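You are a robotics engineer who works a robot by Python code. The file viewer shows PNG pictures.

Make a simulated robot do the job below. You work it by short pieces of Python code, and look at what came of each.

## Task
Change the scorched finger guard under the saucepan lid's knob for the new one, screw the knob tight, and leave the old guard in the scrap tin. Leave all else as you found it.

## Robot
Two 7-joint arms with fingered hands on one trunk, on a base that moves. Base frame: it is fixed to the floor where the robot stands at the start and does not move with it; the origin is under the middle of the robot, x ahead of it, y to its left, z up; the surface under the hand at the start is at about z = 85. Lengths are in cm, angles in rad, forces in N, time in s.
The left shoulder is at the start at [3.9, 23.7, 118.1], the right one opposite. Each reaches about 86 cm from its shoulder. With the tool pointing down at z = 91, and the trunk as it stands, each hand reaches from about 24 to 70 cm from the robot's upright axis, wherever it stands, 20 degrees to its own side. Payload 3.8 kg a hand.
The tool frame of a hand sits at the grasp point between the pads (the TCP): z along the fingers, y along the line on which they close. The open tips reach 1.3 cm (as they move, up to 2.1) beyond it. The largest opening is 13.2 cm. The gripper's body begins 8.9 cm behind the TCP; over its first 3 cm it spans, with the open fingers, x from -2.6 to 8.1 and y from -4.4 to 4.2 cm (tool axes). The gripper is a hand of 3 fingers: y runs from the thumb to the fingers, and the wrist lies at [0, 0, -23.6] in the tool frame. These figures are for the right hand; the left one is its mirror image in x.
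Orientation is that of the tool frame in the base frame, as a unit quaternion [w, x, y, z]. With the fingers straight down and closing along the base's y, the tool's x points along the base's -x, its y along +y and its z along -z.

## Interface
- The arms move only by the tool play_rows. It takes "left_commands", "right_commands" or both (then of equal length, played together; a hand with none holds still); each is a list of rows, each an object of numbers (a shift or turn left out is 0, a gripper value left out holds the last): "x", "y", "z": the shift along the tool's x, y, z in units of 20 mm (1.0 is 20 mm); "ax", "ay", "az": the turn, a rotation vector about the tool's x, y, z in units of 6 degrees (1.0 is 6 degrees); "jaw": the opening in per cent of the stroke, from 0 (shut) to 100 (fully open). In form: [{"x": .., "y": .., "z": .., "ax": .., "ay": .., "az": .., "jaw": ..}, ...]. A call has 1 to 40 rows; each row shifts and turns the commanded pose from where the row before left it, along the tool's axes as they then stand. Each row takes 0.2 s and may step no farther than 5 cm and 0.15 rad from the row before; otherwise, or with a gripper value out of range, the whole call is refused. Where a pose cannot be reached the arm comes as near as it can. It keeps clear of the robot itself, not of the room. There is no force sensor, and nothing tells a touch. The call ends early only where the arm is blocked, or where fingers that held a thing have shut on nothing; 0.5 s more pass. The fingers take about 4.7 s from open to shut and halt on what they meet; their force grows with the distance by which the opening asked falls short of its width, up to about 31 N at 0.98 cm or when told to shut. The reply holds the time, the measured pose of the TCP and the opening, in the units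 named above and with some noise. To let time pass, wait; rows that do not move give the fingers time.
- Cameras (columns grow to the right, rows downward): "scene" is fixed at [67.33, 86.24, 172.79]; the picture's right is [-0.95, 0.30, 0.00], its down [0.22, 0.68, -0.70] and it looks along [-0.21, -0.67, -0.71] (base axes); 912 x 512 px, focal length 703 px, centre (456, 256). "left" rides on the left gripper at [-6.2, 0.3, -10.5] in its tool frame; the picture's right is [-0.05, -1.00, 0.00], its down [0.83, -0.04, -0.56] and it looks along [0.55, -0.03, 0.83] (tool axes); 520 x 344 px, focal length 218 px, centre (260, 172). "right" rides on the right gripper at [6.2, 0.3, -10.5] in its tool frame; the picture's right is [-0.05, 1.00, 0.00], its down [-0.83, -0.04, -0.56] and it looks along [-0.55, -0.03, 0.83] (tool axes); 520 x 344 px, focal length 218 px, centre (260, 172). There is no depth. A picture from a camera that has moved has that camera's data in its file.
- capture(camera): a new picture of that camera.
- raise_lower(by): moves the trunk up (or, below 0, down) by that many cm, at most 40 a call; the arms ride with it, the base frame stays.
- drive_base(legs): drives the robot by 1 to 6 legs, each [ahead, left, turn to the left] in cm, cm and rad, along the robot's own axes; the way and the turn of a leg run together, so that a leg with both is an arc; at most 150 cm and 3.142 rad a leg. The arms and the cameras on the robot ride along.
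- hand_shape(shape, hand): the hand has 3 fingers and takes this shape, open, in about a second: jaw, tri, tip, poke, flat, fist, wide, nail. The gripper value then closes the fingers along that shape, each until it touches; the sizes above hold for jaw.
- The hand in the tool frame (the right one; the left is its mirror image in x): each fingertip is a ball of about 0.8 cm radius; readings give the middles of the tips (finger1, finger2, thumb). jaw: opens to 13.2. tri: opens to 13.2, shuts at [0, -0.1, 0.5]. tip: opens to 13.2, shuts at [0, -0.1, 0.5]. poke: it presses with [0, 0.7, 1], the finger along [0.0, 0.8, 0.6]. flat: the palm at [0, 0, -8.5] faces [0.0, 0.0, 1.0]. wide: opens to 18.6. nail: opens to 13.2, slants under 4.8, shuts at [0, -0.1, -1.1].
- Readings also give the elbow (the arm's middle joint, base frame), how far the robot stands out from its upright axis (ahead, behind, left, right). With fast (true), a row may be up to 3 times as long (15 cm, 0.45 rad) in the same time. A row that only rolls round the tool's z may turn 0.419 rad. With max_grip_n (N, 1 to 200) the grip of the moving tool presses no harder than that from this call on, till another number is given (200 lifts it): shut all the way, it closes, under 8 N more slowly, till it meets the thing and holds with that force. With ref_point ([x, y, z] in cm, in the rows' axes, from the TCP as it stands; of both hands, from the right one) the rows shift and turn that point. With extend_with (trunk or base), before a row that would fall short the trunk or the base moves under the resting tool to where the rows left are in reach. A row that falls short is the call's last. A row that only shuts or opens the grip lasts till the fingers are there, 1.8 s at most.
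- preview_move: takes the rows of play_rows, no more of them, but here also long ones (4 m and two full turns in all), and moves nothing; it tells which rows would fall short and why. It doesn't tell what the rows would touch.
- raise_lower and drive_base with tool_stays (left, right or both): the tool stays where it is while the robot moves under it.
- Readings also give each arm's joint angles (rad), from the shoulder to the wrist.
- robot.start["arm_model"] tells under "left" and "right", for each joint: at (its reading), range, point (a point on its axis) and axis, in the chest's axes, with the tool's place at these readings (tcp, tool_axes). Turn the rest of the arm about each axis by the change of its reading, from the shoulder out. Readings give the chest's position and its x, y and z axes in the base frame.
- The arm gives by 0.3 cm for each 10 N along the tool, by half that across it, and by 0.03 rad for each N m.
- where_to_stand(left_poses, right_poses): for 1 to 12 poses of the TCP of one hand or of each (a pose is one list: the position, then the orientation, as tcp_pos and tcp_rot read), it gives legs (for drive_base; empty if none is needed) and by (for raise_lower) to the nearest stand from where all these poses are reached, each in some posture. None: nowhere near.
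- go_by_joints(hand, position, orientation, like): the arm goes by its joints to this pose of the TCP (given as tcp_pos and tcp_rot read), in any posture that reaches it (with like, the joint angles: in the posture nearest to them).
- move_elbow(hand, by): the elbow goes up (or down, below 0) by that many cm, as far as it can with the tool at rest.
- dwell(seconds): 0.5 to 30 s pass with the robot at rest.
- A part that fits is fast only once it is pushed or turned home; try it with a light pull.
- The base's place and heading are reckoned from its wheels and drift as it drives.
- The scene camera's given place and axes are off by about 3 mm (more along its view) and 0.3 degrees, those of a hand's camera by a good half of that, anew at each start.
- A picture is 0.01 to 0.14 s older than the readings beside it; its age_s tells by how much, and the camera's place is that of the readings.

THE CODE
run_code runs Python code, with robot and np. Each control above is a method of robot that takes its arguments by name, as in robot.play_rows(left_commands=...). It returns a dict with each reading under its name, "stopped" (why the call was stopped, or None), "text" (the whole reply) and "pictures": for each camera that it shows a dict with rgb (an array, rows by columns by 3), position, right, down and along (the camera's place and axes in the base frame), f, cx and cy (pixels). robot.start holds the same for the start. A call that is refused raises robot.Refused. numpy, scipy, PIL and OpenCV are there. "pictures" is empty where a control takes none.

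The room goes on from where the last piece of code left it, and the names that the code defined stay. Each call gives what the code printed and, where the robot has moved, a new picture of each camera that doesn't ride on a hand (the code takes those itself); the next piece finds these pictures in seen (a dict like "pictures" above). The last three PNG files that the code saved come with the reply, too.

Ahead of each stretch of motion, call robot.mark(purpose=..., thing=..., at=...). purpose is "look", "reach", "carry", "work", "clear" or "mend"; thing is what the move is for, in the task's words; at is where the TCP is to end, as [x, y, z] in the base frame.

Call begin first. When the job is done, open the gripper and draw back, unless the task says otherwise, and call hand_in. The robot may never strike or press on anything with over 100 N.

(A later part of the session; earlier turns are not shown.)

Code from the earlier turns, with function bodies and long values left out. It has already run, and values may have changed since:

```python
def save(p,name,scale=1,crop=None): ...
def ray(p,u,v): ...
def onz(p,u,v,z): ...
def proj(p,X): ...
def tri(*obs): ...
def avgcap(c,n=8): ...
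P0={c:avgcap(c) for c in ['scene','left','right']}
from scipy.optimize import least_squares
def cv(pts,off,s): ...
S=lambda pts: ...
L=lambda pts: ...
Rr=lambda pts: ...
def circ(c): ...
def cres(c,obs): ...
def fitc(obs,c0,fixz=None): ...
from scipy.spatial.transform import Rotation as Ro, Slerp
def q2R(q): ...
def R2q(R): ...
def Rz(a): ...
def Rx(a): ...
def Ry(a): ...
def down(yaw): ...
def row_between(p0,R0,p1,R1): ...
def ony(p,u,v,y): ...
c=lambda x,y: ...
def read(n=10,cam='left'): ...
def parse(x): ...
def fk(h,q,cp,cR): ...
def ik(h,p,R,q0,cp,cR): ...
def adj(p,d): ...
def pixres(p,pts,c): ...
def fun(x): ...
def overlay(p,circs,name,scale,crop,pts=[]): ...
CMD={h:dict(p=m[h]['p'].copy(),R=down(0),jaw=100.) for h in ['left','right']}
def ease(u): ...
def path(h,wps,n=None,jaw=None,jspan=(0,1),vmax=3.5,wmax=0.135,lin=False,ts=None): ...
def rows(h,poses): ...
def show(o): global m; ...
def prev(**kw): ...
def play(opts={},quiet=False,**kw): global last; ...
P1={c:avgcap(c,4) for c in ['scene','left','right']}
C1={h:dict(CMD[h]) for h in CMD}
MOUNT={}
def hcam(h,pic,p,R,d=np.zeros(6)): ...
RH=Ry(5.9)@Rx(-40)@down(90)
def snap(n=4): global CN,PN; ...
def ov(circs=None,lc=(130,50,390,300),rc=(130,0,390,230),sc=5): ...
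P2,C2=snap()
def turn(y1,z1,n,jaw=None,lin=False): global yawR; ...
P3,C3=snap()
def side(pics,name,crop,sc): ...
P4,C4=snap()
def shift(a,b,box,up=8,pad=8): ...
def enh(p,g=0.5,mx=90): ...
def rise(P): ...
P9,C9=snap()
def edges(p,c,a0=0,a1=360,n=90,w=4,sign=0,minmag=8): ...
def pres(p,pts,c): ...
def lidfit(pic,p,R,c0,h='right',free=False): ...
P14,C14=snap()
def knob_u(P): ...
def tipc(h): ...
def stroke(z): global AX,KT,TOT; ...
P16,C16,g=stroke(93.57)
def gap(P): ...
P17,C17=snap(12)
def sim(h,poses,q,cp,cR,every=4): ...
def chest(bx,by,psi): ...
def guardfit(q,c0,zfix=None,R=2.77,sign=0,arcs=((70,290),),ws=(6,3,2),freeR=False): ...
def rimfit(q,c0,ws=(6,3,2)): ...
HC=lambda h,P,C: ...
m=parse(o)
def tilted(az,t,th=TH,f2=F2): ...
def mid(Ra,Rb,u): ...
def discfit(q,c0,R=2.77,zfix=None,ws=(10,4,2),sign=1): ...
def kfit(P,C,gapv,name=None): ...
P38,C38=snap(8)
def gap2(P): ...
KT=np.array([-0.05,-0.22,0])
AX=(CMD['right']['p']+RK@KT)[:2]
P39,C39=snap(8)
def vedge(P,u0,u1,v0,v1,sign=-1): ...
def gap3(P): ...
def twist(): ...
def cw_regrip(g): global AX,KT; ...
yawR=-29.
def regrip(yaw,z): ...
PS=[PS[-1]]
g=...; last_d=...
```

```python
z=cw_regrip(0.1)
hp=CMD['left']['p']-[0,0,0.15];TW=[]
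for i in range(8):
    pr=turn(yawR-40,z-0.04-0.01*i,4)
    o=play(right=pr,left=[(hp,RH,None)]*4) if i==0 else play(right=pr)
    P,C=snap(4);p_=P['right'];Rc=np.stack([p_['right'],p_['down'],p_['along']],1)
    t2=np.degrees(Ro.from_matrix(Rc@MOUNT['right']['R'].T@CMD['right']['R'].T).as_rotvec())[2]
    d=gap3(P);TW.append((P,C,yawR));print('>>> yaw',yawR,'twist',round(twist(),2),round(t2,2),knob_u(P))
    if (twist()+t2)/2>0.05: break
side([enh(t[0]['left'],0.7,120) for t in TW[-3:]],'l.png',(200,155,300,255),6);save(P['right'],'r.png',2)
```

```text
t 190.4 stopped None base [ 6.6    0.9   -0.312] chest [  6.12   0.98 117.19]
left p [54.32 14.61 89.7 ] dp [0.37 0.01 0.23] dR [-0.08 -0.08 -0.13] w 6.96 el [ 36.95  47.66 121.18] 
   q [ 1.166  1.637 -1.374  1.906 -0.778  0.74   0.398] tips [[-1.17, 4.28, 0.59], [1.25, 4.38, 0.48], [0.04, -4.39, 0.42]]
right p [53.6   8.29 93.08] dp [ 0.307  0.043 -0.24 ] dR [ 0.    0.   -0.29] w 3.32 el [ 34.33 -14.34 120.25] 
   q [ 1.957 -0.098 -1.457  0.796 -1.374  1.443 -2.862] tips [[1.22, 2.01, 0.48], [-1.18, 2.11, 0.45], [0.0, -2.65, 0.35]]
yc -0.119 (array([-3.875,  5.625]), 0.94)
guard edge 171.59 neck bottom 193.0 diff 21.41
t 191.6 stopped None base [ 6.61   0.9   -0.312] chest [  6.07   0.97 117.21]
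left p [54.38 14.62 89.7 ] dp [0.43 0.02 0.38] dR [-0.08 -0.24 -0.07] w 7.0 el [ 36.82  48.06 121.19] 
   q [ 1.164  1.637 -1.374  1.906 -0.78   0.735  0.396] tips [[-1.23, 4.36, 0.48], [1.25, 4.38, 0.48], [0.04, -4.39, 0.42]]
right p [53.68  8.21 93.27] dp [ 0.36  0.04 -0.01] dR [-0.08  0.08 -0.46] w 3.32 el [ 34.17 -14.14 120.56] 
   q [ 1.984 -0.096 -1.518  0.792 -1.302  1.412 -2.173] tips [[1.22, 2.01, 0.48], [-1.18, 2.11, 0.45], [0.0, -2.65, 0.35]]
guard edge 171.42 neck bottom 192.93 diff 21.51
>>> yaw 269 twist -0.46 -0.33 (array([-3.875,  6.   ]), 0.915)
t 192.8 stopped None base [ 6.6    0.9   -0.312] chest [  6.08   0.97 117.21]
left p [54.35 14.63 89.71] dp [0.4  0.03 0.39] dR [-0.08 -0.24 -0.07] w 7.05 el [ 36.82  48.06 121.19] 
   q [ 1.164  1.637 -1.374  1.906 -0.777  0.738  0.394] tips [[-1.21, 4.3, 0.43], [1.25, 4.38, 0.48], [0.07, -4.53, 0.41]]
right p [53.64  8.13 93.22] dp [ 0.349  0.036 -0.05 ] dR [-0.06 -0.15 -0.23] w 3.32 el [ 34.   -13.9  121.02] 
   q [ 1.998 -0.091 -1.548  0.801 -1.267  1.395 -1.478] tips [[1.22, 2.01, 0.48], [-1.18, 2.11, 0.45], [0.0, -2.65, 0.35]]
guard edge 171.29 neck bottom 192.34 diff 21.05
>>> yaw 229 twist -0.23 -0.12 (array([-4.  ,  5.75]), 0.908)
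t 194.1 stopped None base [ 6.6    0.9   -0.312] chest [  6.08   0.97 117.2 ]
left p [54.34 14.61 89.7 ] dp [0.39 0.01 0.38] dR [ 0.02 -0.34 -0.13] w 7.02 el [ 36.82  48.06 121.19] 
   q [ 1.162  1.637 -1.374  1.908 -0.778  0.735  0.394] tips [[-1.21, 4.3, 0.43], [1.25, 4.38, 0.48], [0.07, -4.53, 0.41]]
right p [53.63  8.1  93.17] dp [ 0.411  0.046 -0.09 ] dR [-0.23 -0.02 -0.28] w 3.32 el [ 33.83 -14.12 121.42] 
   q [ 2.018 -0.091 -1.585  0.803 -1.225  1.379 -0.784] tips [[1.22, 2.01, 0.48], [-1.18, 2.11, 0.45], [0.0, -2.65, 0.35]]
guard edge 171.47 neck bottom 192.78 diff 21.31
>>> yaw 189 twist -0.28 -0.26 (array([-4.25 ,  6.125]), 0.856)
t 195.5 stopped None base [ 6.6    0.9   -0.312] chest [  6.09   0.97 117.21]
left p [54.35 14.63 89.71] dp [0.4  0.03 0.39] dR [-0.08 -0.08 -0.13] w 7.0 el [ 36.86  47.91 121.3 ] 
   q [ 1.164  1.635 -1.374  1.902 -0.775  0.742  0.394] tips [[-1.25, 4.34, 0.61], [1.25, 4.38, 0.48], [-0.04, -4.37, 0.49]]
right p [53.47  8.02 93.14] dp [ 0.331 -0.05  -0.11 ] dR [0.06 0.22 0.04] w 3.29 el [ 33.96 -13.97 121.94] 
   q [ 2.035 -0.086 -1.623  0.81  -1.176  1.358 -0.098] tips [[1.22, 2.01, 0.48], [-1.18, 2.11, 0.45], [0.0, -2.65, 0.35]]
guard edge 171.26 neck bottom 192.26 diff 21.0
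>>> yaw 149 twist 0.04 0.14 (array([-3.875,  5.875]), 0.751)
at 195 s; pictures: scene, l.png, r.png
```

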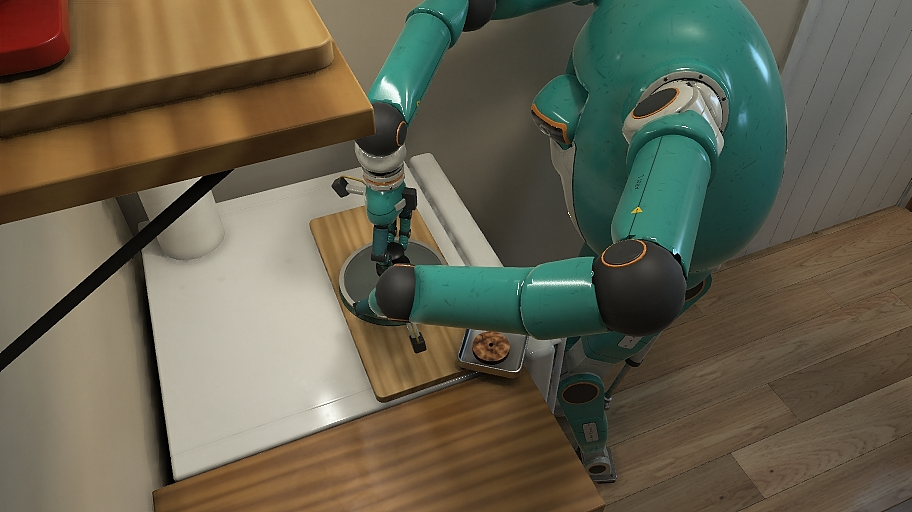

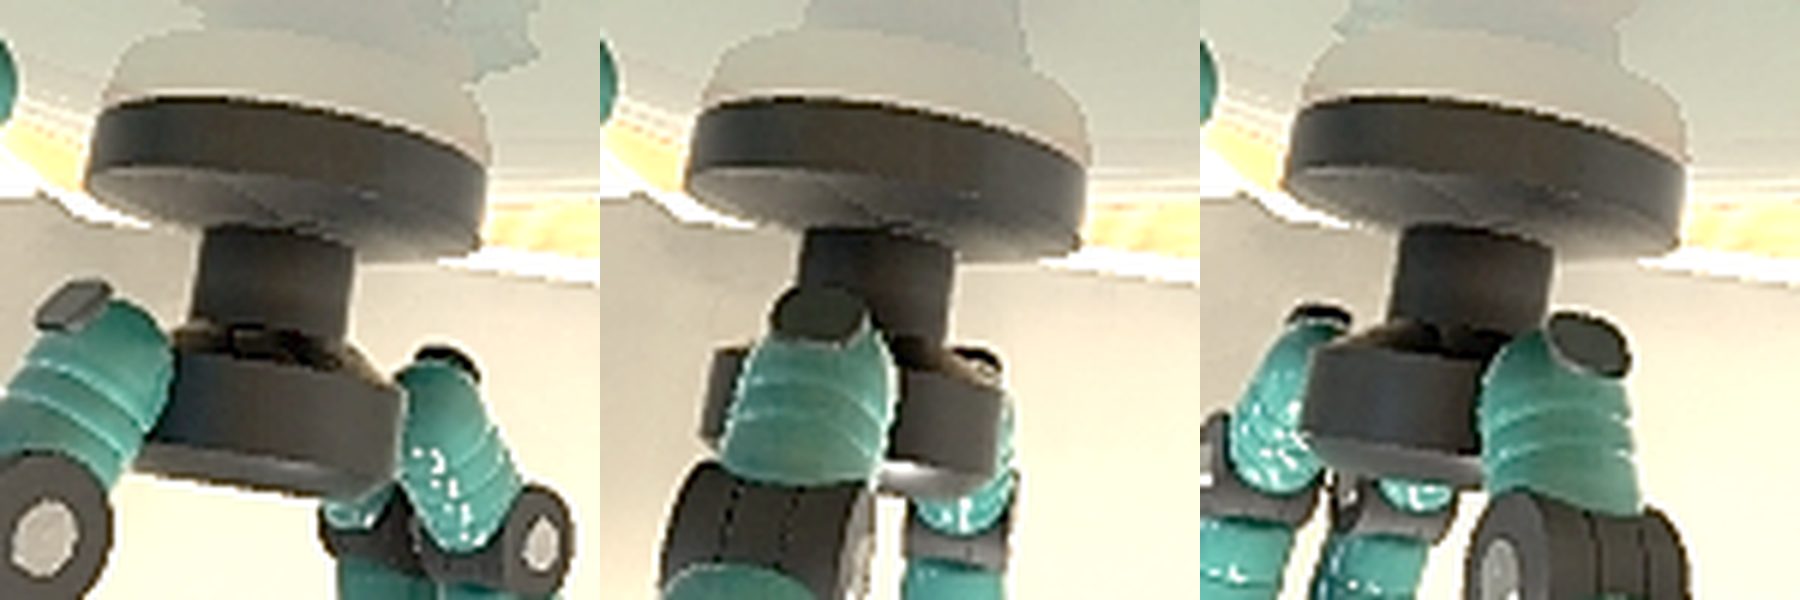

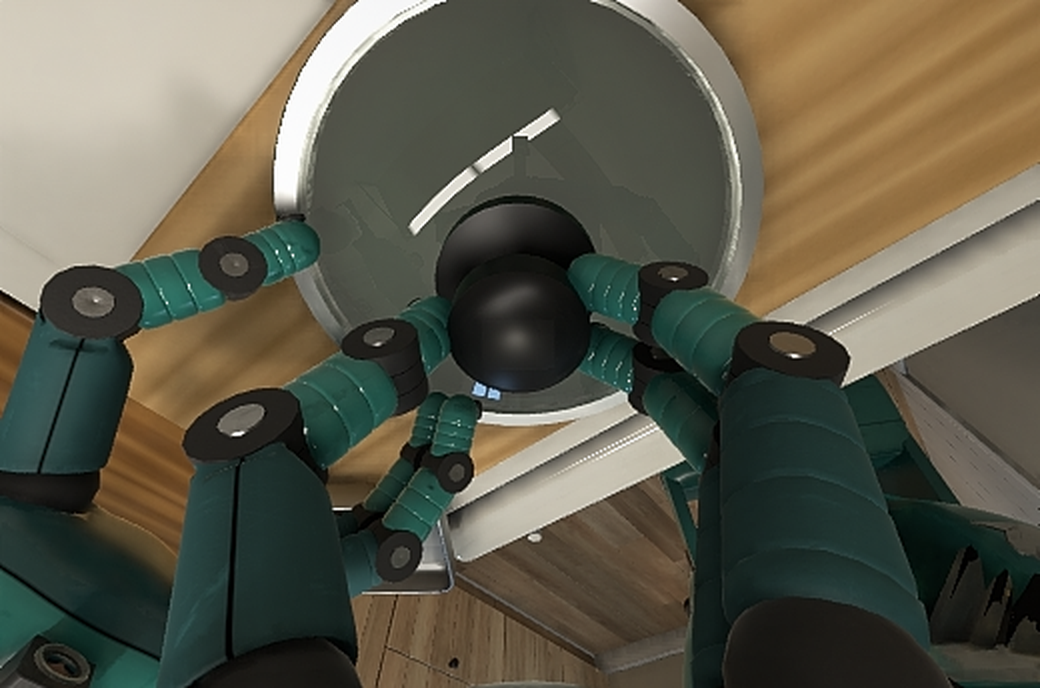

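```python
def tstep(a,n=3):
    play(right=turn(yawR-a,CMD['right']['p'][2]-0.004,n))
    P,C=snap(4);p_=P['right'];Rc=np.stack([p_['right'],p_['down'],p_['along']],1)
    t2=np.degrees(Ro.from_matrix(Rc@MOUNT['right']['R'].T@CMD['right']['R'].T).as_rotvec())[2]
    d=gap3(P);TW.append((P,C,yawR))
    print('>>> yaw',yawR,'twist',round(twist(),2),round(t2,2),knob_u(P),'left bg',shift(TW[0][0]['left'],P['left'],(440,200,500,260)),'guard',shift(TW[0][0]['left'],P['left'],(212,164,285,188)))
    return (twist()+t2)/2
for i in range(4):
    if tstep(25)>0.45: break
side([enh(t[0]['left'],0.7,120) for t in TW[-3:]],'l.png',(200,155,300,255),6);save(TW[-1][0]['right'],'r.png',2)
```

```text
t 196.4 stopped None base [ 6.6    0.9   -0.312] chest [  6.07   0.95 117.2 ]
left p [54.29 14.63 89.7 ] dp [0.34 0.03 0.38] dR [-0.09  0.01 -0.34] w 6.95 el [ 36.86  47.91 121.3 ] 
   q [ 1.164  1.635 -1.374  1.904 -0.777  0.742  0.394] tips [[-1.19, 4.34, 0.41], [1.25, 4.38, 0.48], [-0.04, -4.37, 0.49]]
right p [53.29  8.01 93.1 ] dp [ 0.188 -0.096 -0.146] dR [-0.2   0.36  0.21] w 3.26 el [ 33.83 -13.68 122.34] 
   q [ 2.053 -0.087 -1.653  0.813 -1.141  1.346  0.332] tips [[1.22, 2.01, 0.48], [-1.18, 2.11, 0.45], [0.0, -2.65, 0.35]]
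guard edge 171.5 neck bottom 192.71 diff 21.2
>>> yaw 124 twist 0.21 0.46 (array([-3.875,  6.125]), 0.683) left bg (array([1.25 , 1.125]), 0.983) guard (array([-0.5,  0. ]), 0.988)
t 197.5 stopped None base [ 6.61   0.9   -0.312] chest [  6.02   0.81 117.23]
left p [54.29 14.57 89.85] dp [ 0.34 -0.03  0.53] dR [ 0.05  0.17 -0.4 ] w 6.72 el [ 36.46  47.78 121.2 ] 
   q [ 1.161  1.628 -1.375  1.895 -0.775  0.745  0.393] tips [[-1.2, 4.04, 0.54], [1.25, 4.38, 0.48], [0.0, -4.3, 0.37]]
right p [53.23  8.15 93.16] dp [ 0.147 -0.004 -0.082] dR [-0.1   0.24  0.57] w 3.24 el [ 33.59 -13.65 123.01] 
   q [ 2.077 -0.093 -1.716  0.815 -1.065  1.312  0.749] tips [[1.22, 2.01, 0.48], [-1.18, 2.11, 0.45], [0.0, -2.65, 0.35]]
guard edge 171.93 neck bottom 193.0 diff 21.07
>>> yaw 99 twist 0.57 0.63 (array([-3.75 ,  5.875]), 0.829) left bg (array([0.5  , 1.625]), 0.948) guard (array([-1.375,  0.25 ]), 0.979)
at 197 s; pictures: scene, l.png, r.png
```

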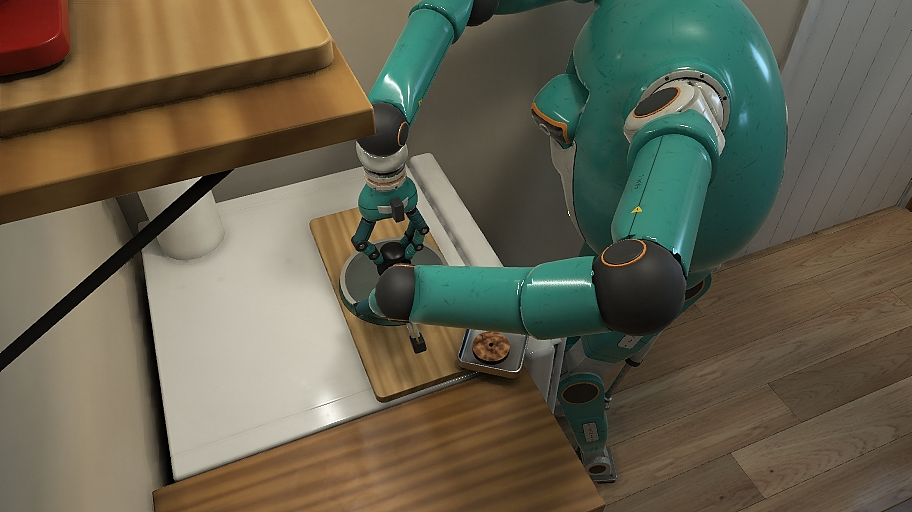

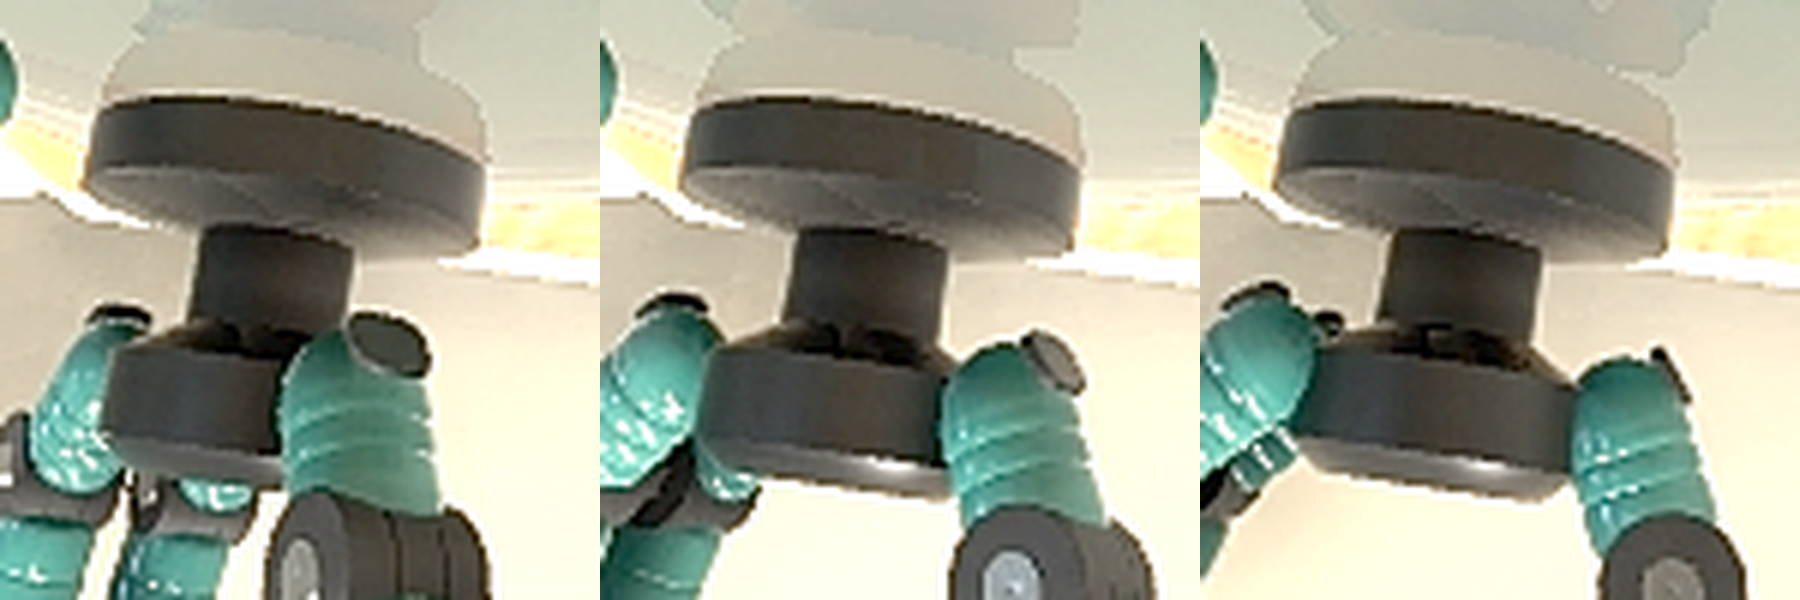

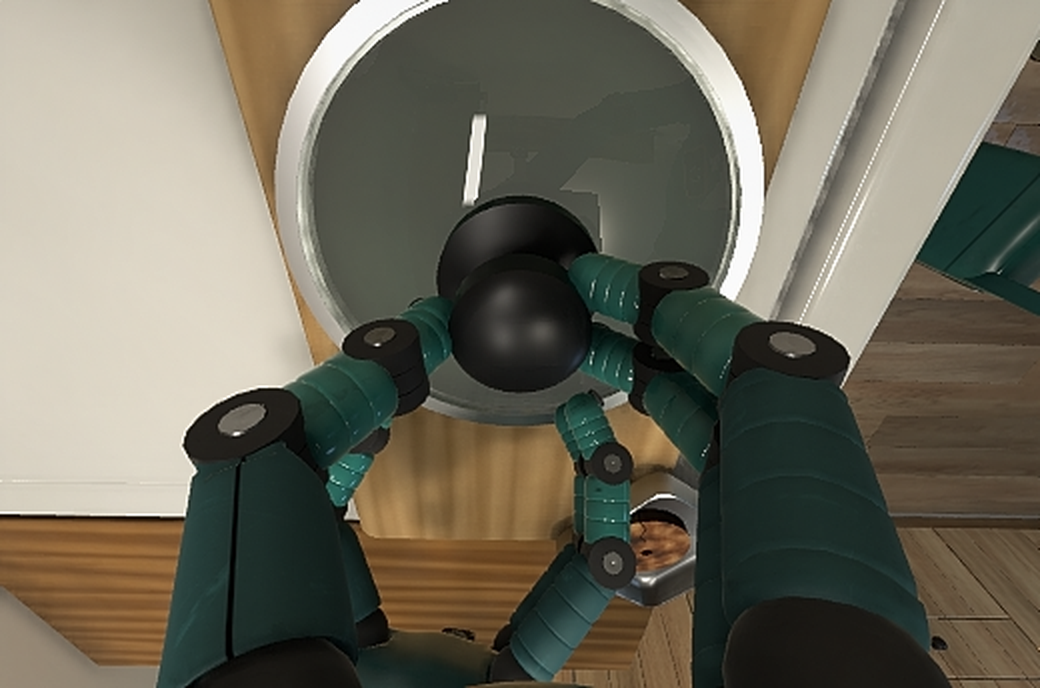

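```python
tstep(15,3)
side([enh(t[0]['left'],0.8,200) for t in TW[-3:]],'l.png',(110,60,400,255),2.2);side([t[0]['scene'] for t in TW[-3:]],'s.png',(330,220,470,340),4)
```

```text
t 198.7 stopped None base [ 6.6    0.9   -0.312] chest [  6.01   0.81 117.23]
left p [54.27 14.53 89.88] dp [ 0.32 -0.07  0.56] dR [-0.1   0.17 -0.39] w 7.0 el [ 36.89  47.79 121.63] 
   q [ 1.161  1.628 -1.375  1.895 -0.773  0.749  0.391] tips [[-1.18, 4.29, 0.56], [1.25, 4.38, 0.48], [0.01, -4.32, 0.37]]
right p [53.18  8.19 93.17] dp [ 0.098  0.005 -0.068] dR [-0.23  0.26  0.41] w 3.27 el [ 33.62 -13.18 123.44] 
   q [ 2.091 -0.096 -1.738  0.815 -1.038  1.304  1.007] tips [[1.22, 2.01, 0.48], [-1.18, 2.11, 0.45], [0.0, -2.65, 0.35]]
guard edge 171.24 neck bottom 192.0 diff 20.76
>>> yaw 84 twist 0.41 0.63 (array([-3.375,  5.75 ]), 0.945) left bg (array([-0.125,  1.5  ]), 0.926) guard (array([-1.75, -0.25]), 0.981)
at 199 s; pictures: scene, l.png, s.png
```

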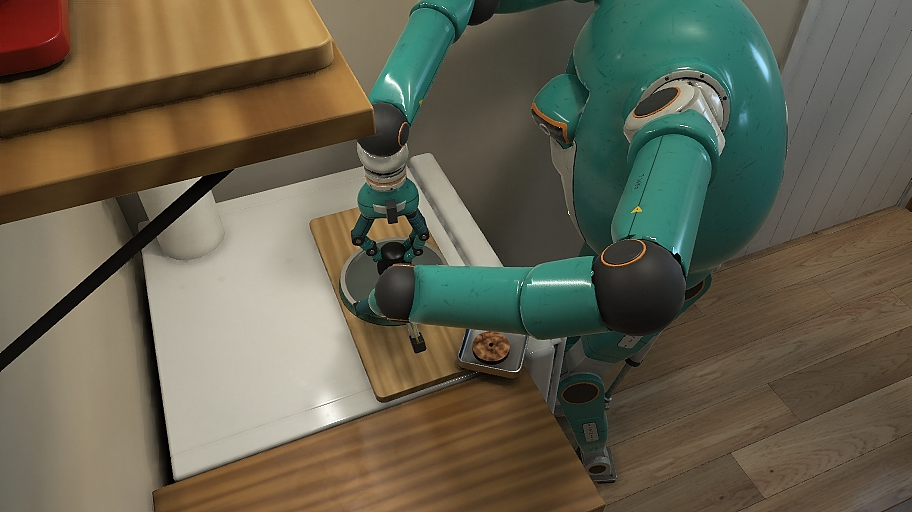

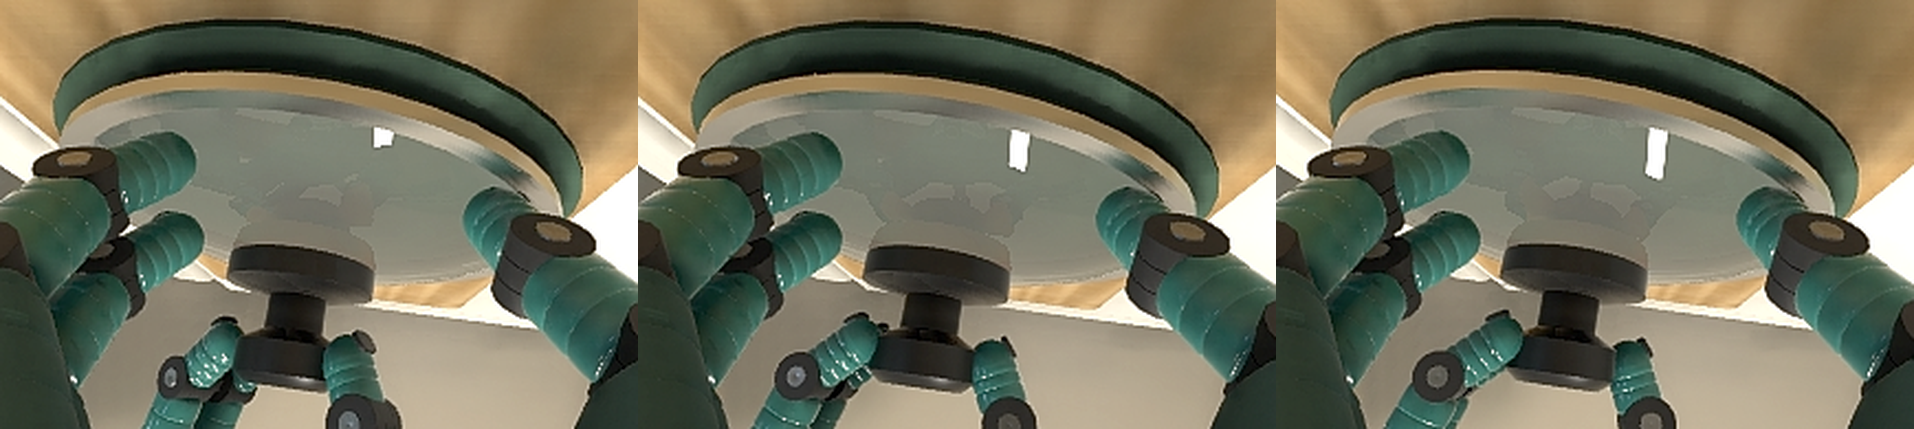

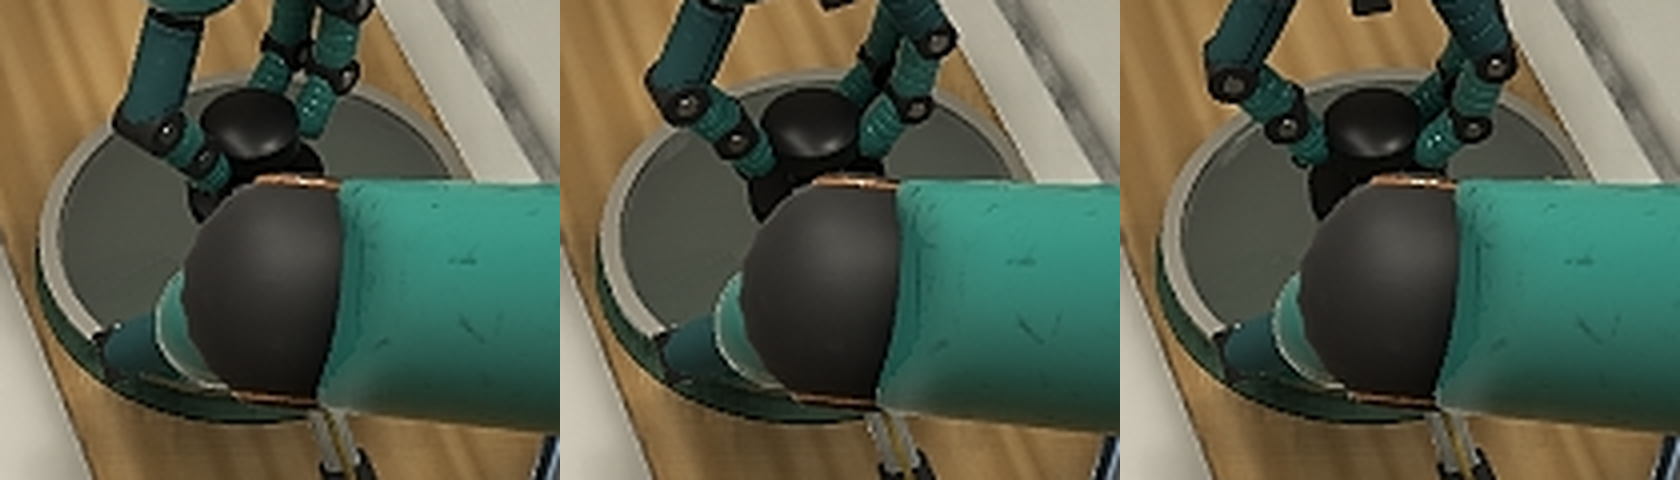

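```python
pr=[(CMD['right']['p'].copy(),CMD['right']['R'],0)]+turn(yawR-12,CMD['right']['p'][2]-0.1,3)
play(dict(max_grip_n=200),right=pr)
P,C=snap(8);p_=P['right'];Rc=np.stack([p_['right'],p_['down'],p_['along']],1)
t2=np.degrees(Ro.from_matrix(Rc@MOUNT['right']['R'].T@CMD['right']['R'].T).as_rotvec())[2]
d=gap3(P);TW.append((P,C,yawR))
print('>>> yaw',yawR,'twist',round(twist(),2),round(t2,2),knob_u(P),'left bg',shift(TW[0][0]['left'],P['left'],(440,200,500,260)),'guard',shift(TW[0][0]['left'],P['left'],(212,164,285,188)))
for Q in (P14,P16,TW[0][0],TW[-2][0],P): print('knuckles',shift(P14['right'],Q['right'],(175,160,212,185),pad=12),shift(P14['right'],Q['right'],(328,130,358,150),pad=12))
side([t[0]['left'] for t in TW[-3:]],'l.png',(130,70,290,170),4);side([t[0]['right'] for t in TW[-2:]],'r.png',(130,0,390,230),3)
```

```text
t 199.9 stopped None base [ 6.6    0.9   -0.312] chest [  6.     0.83 117.23]
left p [54.32 14.54 89.85] dp [ 0.37 -0.06  0.53] dR [-0.   -0.31 -0.05] w 6.71 el [ 36.48  47.68 121.53] 
   q [ 1.159  1.63  -1.375  1.899 -0.778  0.737  0.393] tips [[-1.16, 4.38, 0.51], [1.21, 3.88, 0.51], [-0.01, -4.34, 0.33]]
right p [53.16  8.25 93.13] dp [ 0.073  0.041 -0.008] dR [-0.11  0.35  0.85] w 3.27 el [ 33.48 -13.09 123.45] 
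   q [ 2.098 -0.101 -1.754  0.806 -1.016  1.297  1.203] tips [[1.22, 2.01, 0.48], [-1.18, 2.11, 0.45], [0.0, -2.65, 0.35]]
guard edge 171.33 neck bottom 192.41 diff 21.08
>>> yaw 72 twist 0.85 0.88 (array([-3.25 ,  6.125]), 0.94) left bg (array([0.25 , 0.375]), 0.99) guard (array([-2.375, -0.25 ]), 0.985)
knuckles (array([0., 0.]), 1.0) (array([0., 0.]), 1.0)
knuckles (array([-3.   ,  0.625]), 0.945) (array([-5.875, -0.125]), 0.964)
knuckles (array([-3.875,  0.875]), 0.893) (array([-7.375, -0.125]), 0.951)
knuckles (array([-3.5,  1. ]), 0.883) (array([-7.875, -0.125]), 0.798)
knuckles (array([-3.375,  1.   ]), 0.879) (array([-8.   , -0.125]), 0.823)
at 200 s; pictures: scene, l.png, r.png
```

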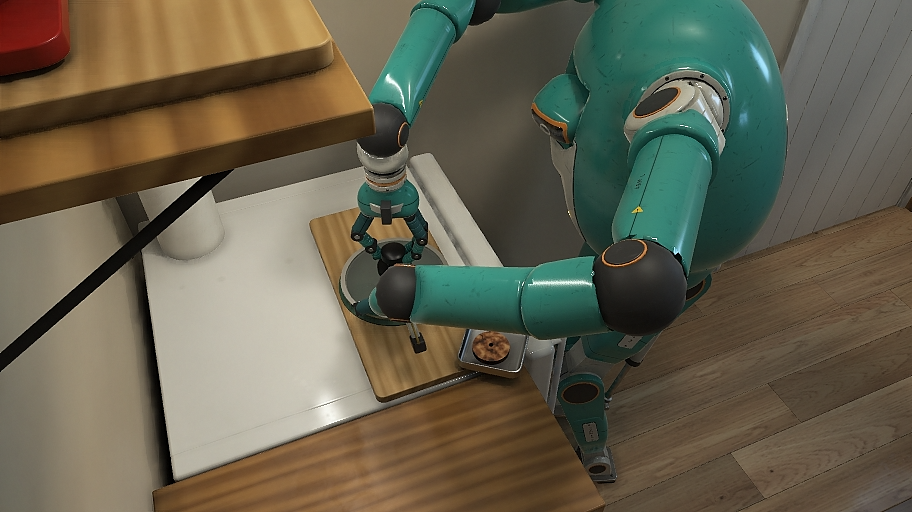

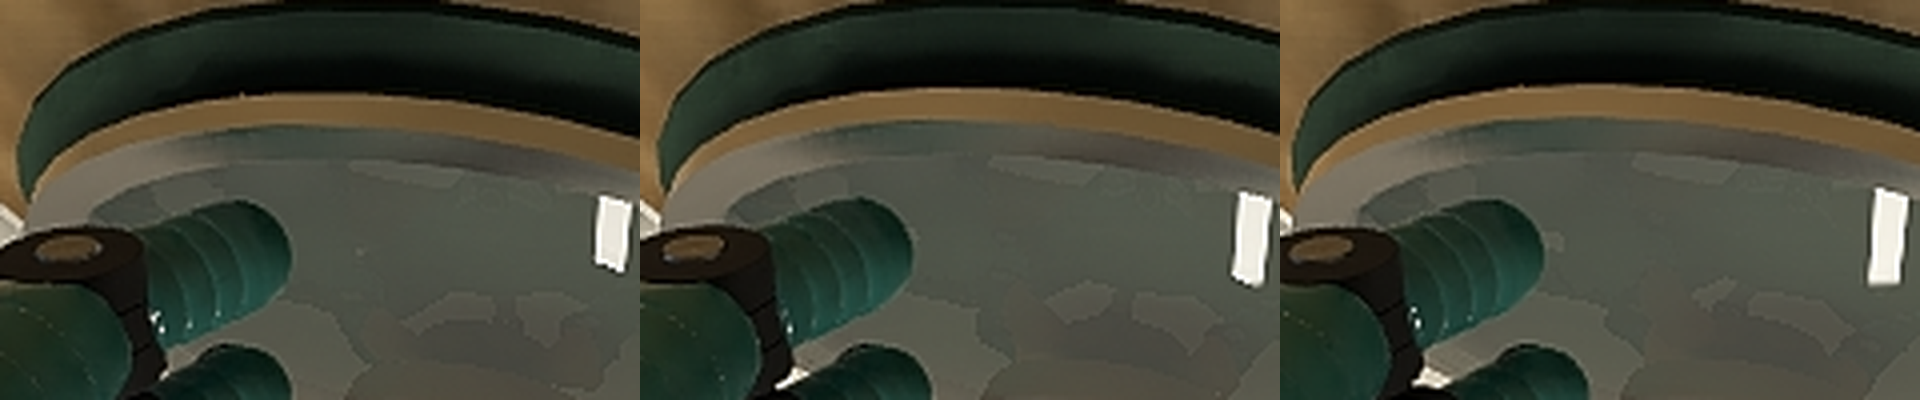

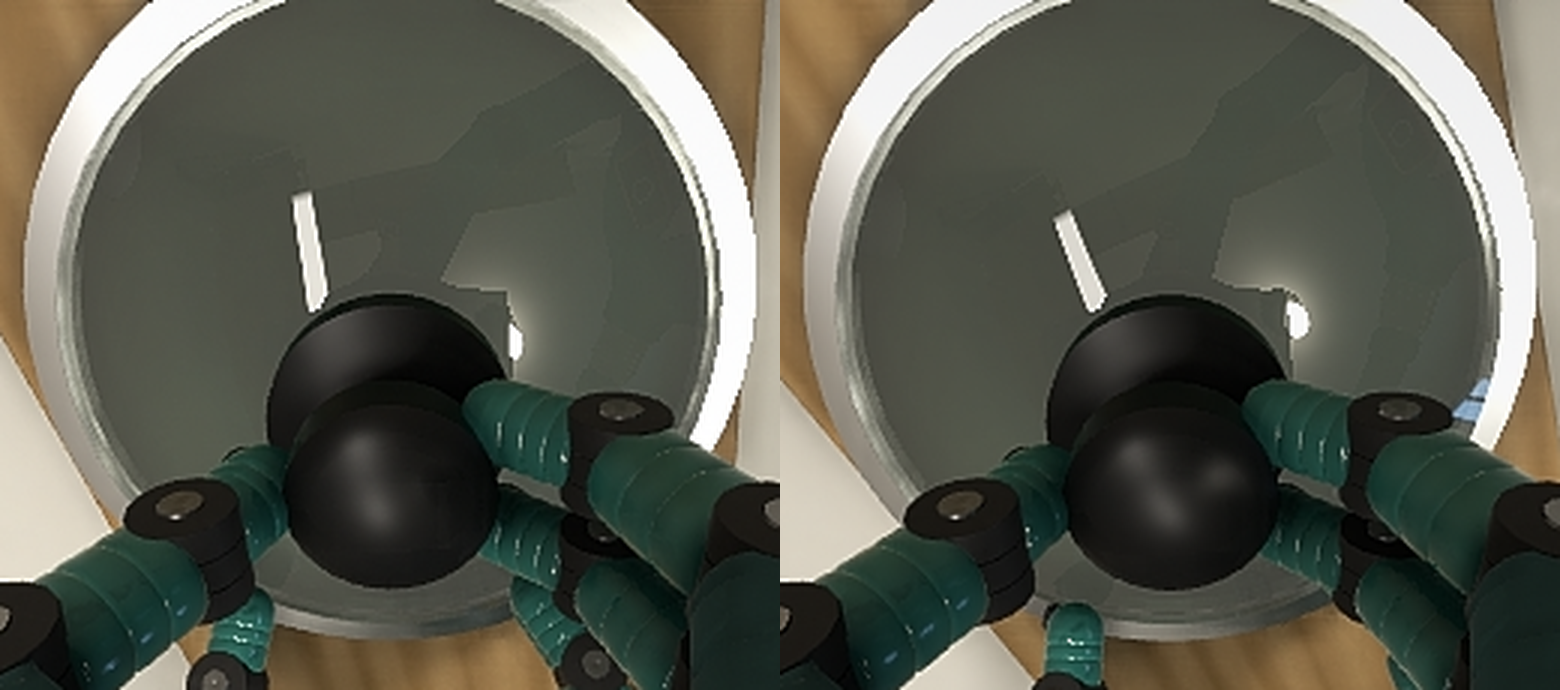

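```python
def rimres(P,C):
    q=HC('right',P,C);p,R=C['right']['p'],C['right']['R'];az=np.degrees(np.arctan2(*(q['position']-p)[1::-1]))
    best=None
    for dz in (87.8,88.0,88.15):
      for off in ([0,0.15,0],[-0.1,-0.1,0]):
        c=np.r_[(p+R@off)[:2],dz]
        for w in (4,2,2):
            e=edges(q,[*c,8.99],az+40,az+320,120,w,0,12);r3=least_squares(lambda x:pres(q,e,[*x,8.99]),c,loss='cauchy',f_scale=0.3);c=r3.x
        sc=(np.abs(r3.fun)<0.4).sum()
        if best is None or sc>best[0]: best=(sc,c)
    c=best[1]
    e=edges(q,[*c,8.99],az+35,az+325,900,1.6,0,15)
    X=np.array([onz(q,u,v,c[2]) for u,v in e])-c;a=np.arctan2(X[:,1],X[:,0]);rr=np.hypot(X[:,0],X[:,1])-8.99
    ok=np.abs(rr)<0.07;a,rr=a[ok],rr[ok]
    W=np.exp(-0.5*(np.angle(np.exp(1j*(a[:,None]-a[None])))/0.1)**2);rr=rr-(W@rr)/W.sum(1)
    return a,rr,c
RR=[rimres(P,C) for P,C,_ in TW]
Ns=np.arange(20,100)
amp=np.array([[abs((rr*np.exp(1j*N*a)).mean()) for N in Ns] for a,rr,_ in RR]).mean(0)
print([(int(Ns[i]),round(amp[i],4)) for i in np.argsort(-amp)[:6]])
N=Ns[np.argmax(amp)]
for (a,rr,c),(_,_,y) in zip(RR,TW):
    z=(rr*np.exp(1j*N*a)).mean();print('yaw',y,'lid phase',round(np.degrees(np.angle(z))/N,2),'mod',round(360/N,2),'rel hand',round((np.degrees(np.angle(z))/N-y)%(360/N),2),round(abs(z),4),c)
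for nm,P,C in [('P1',P1,C1),('P2',P2,C2),('P3',P3,C3),('P4',P4,C4),('P9',P9,C9),('P14',P14,C14),('P17',P17,C17),('P38',P38,C38),('P39',P39,C39)]:
    a,rr,c=rimres(P,C);z=(rr*np.exp(1j*N*a)).mean();print(nm,round(np.degrees(np.angle(z))/N,2),round(abs(z),4),c)
```

```text
[(48, np.float64(0.0031)), (45, np.float64(0.0018)), (81, np.float64(0.0017)), (51, np.float64(0.0017)), (97, np.float64(0.0016)), (46, np.float64(0.0016))]
yaw 269 lid phase -1.38 mod 7.5 rel hand 7.12 0.0028 [53.291  8.009 87.96 ]
yaw 229 lid phase -0.98 mod 7.5 rel hand 2.52 0.0029 [53.173  7.998 87.966]
yaw 189 lid phase -0.86 mod 7.5 rel hand 5.14 0.0037 [53.066  8.088 87.952]
yaw 149 lid phase -1.62 mod 7.5 rel hand 6.88 0.0025 [53.077  8.185 87.958]
yaw 124 lid phase -3.21 mod 7.5 rel hand 0.29 0.0039 [53.089  8.261 87.947]
yaw 99 lid phase 1.03 mod 7.5 rel hand 7.03 0.0031 [53.101  8.289 87.967]
yaw 84 lid phase -1.55 mod 7.5 rel hand 4.45 0.0035 [53.122  8.346 87.961]
yaw 72 lid phase 3.67 mod 7.5 rel hand 6.67 0.0024 [53.172  8.367 87.873]
P1 -2.97 0.0039 [53.547  8.788 87.866]
P2 -3.04 0.0037 [53.616  8.899 87.941]
P3 -3.36 0.0034 [53.407  8.828 87.959]
P4 -1.73 0.0039 [53.627  8.823 87.966]
P9 -2.66 0.003 [53.531  8.669 87.949]
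P14 -1.72 0.0042 [53.504  8.758 87.899]
P17 -1.66 0.0024 [53.594  8.42  87.957]
P38 -1.22 0.0029 [53.506  8.373 87.776]
P39 -0.8 0.0031 [53.462  8.407 87.778]
at 200 s; pictures: none, as the robot has not moved
```

```python
p,R=CMD['right']['p'].copy(),CMD['right']['R']
RE=np.array([55.0,0.0,105.0]);LE=np.array([51.0,25.0,99.0])
robot.mark(purpose='clear',thing="saucepan lid's knob",at=RE.tolist())
CMD['right']['jaw']=42
pr=[(p,R,j) for j in (27,32,37,42)]+path('right',[(p+[0,0,4.5],R),(RE,R)],n=14,jaw=100,ts=[0.35,1])
pl0=CMD['left']['p'].copy()
pl=[(pl0+[0,0,z],RH,None) for z in (0.1,0.3,0.55,0.9)]
CMD['left']['p']=pl[-1][0];pl+=path('left',[(pl0+[0,1.5,3.5],RH),(LE,RH)],n=14,jaw=100,jspan=(0.1,1),ts=[0.3,1]);CMD['left']['p']=pl0
sim('right',pr,m['right']['q'],m['cp'],m['cR']);sim('left',pl,m['left']['q'],m['cp'],m['cR'])
prev(left=pl,right=pr)
o=play(left=pl,right=pr);print(o['stands out'])
PF,CF=snap(8)
save(PF['left'],'l.png',2);save(PF['right'],'r.png',2);side([P0['scene'],PF['scene']],'s.png',(300,190,550,410),3.5)
for nm,box in [('door',(520,325,570,365)),('roll',(160,220,228,262)),('board',(305,212,335,240)),('board2',(368,385,400,408))]:
    print(nm,shift(P0['scene'],PF['scene'],box))
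```

```text
right end q [ 2.224  0.19  -1.687  0.965 -0.962  1.437  1.134] elbow [ 32.948 -20.072 130.935] min [ 32.948 -20.072 123.707] max [ 33.459 -13.264 130.935]
left end q [ 1.18   2.008 -1.348  1.946 -0.532  1.008  0.159] elbow [ 27.466  51.109 128.443] min [ 27.466  48.013 121.369] max [ 36.615  51.109 128.443]
every row is in reach
left fingertips at the last pose, as now bent (base frame): [[46.8, 25.5, 98.3], [47.4, 23.6, 99.8], [55.5, 24.6, 98.3]]
right fingertips at the last pose, as now bent (base frame): [[53.0, -0.5, 104.4], [53.6, 1.8, 104.4], [57.7, -0.8, 104.6]]
t 204.0 stopped None base [ 6.6    0.9   -0.312] chest [  6.03   0.91 117.35]
left p [51.14 24.98 99.06] dp [ 0.14 -0.02  0.06] dR [-0.01 -0.01 -0.16] w 13.15 el [ 27.97  50.95 128.27] 
   q [ 1.148  2.    -1.312  1.939 -0.531  1.009  0.162] tips [[-1.18, 7.37, 0.51], [1.19, 7.34, 0.49], [-0.07, -7.45, 0.36]]
right p [ 55.19  -0.07 105.09] dp [ 0.19 -0.07  0.09] dR [-0.13  0.19  0.02] w 13.19 el [ 33.14 -20.02 130.49] 
   q [ 2.217  0.182 -1.679  0.944 -0.972  1.447  1.126] tips [[1.21, 7.33, 0.52], [-1.19, 7.39, 0.51], [0.03, -7.56, 0.42]]
[55.2, 28.0, 61.1, 31.2]
door (array([0., 0.]), 0.98)
roll (array([-0.125,  0.125]), 0.989)
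board (array([0.125, 0.125]), 0.898)
board2 (array([ 0.   , -0.125]), 0.992)
at 204 s; pictures: scene, l.png, r.png, s.png
```

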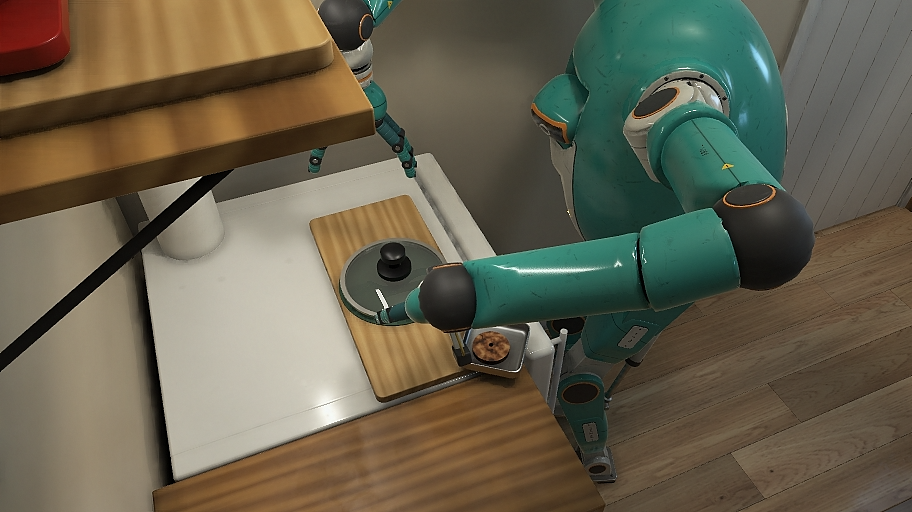

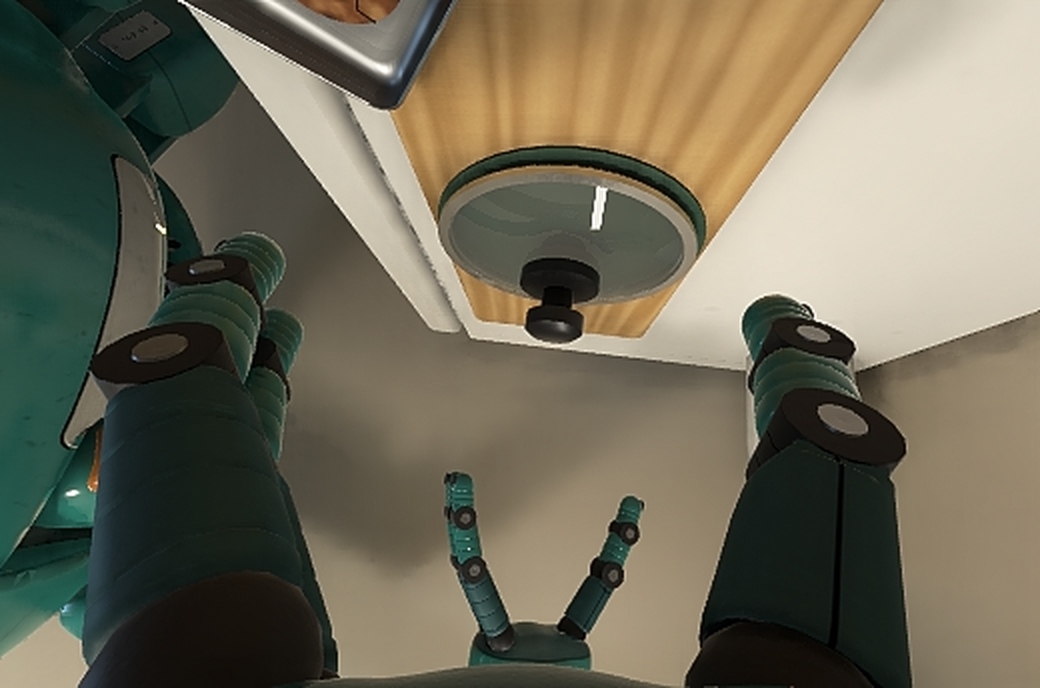

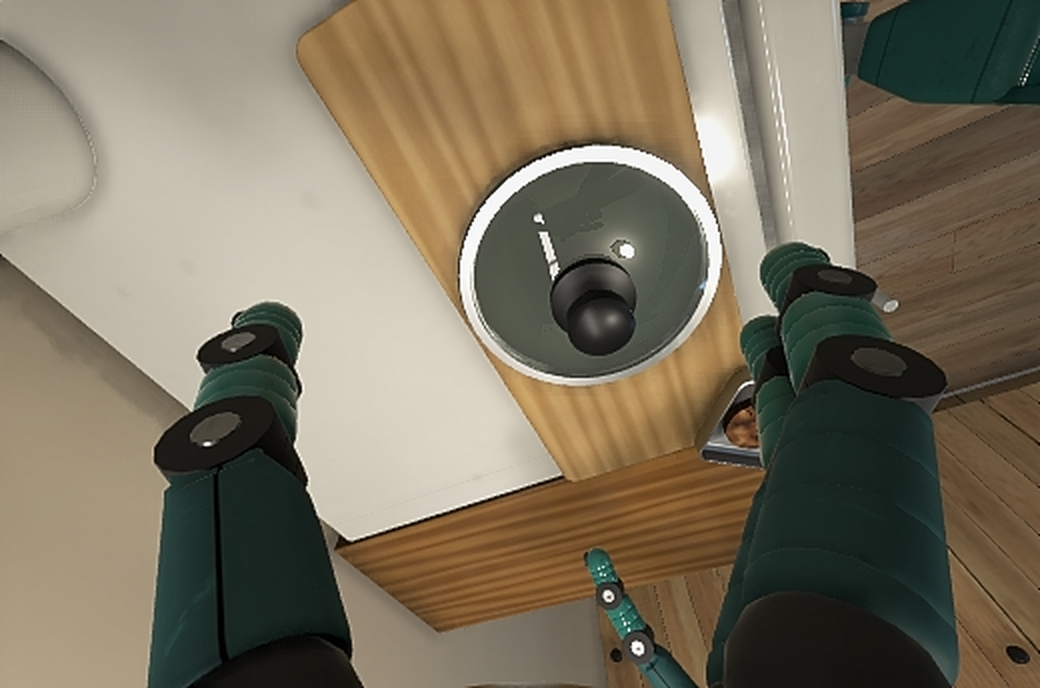

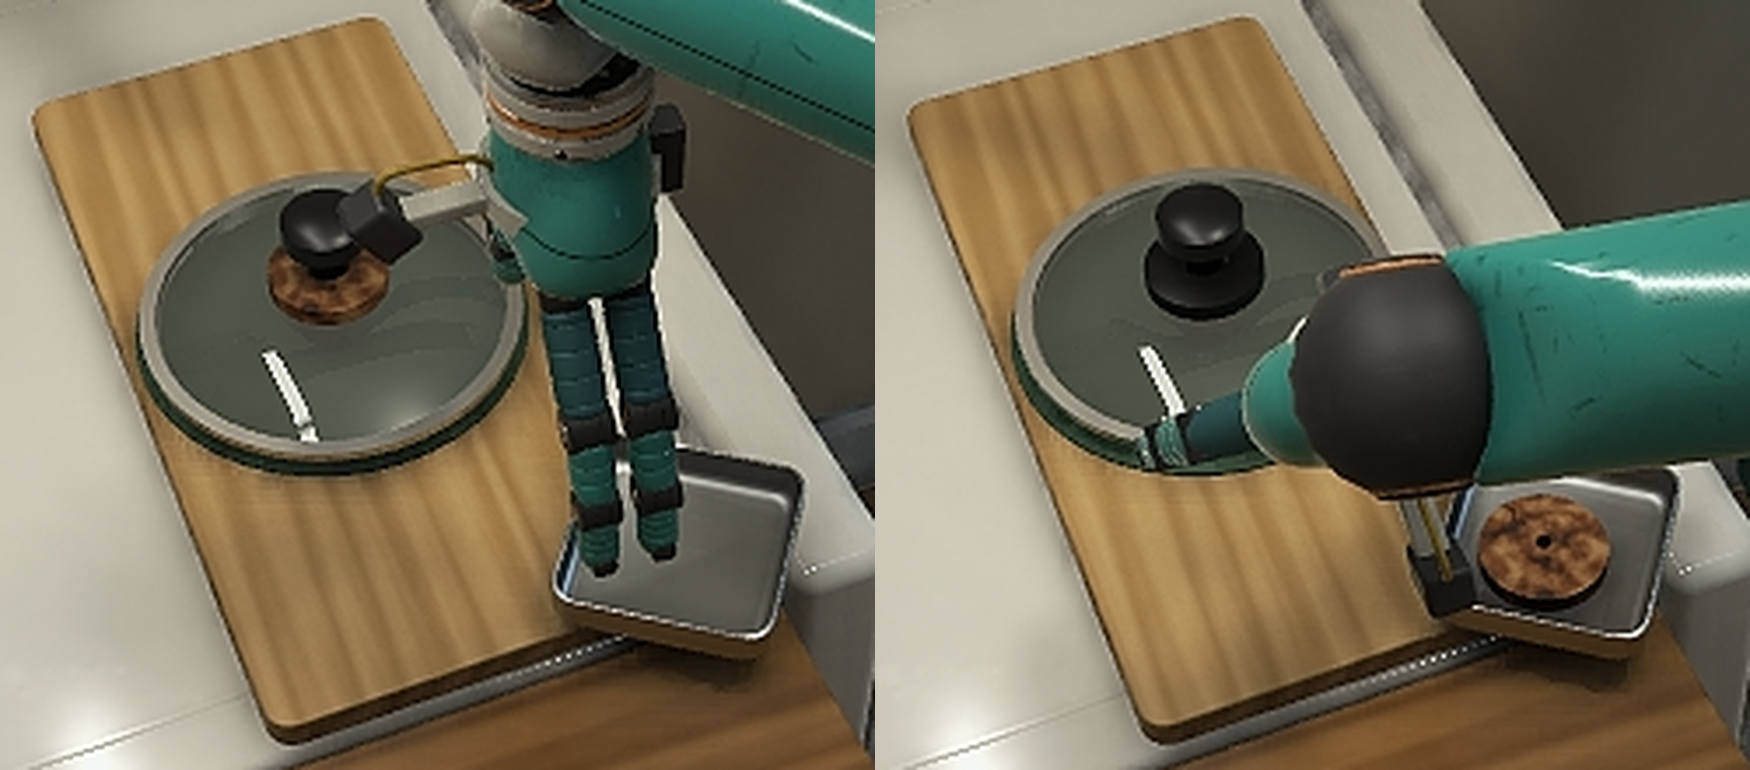

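Request:
hand_in()

```text
Handed in.
```

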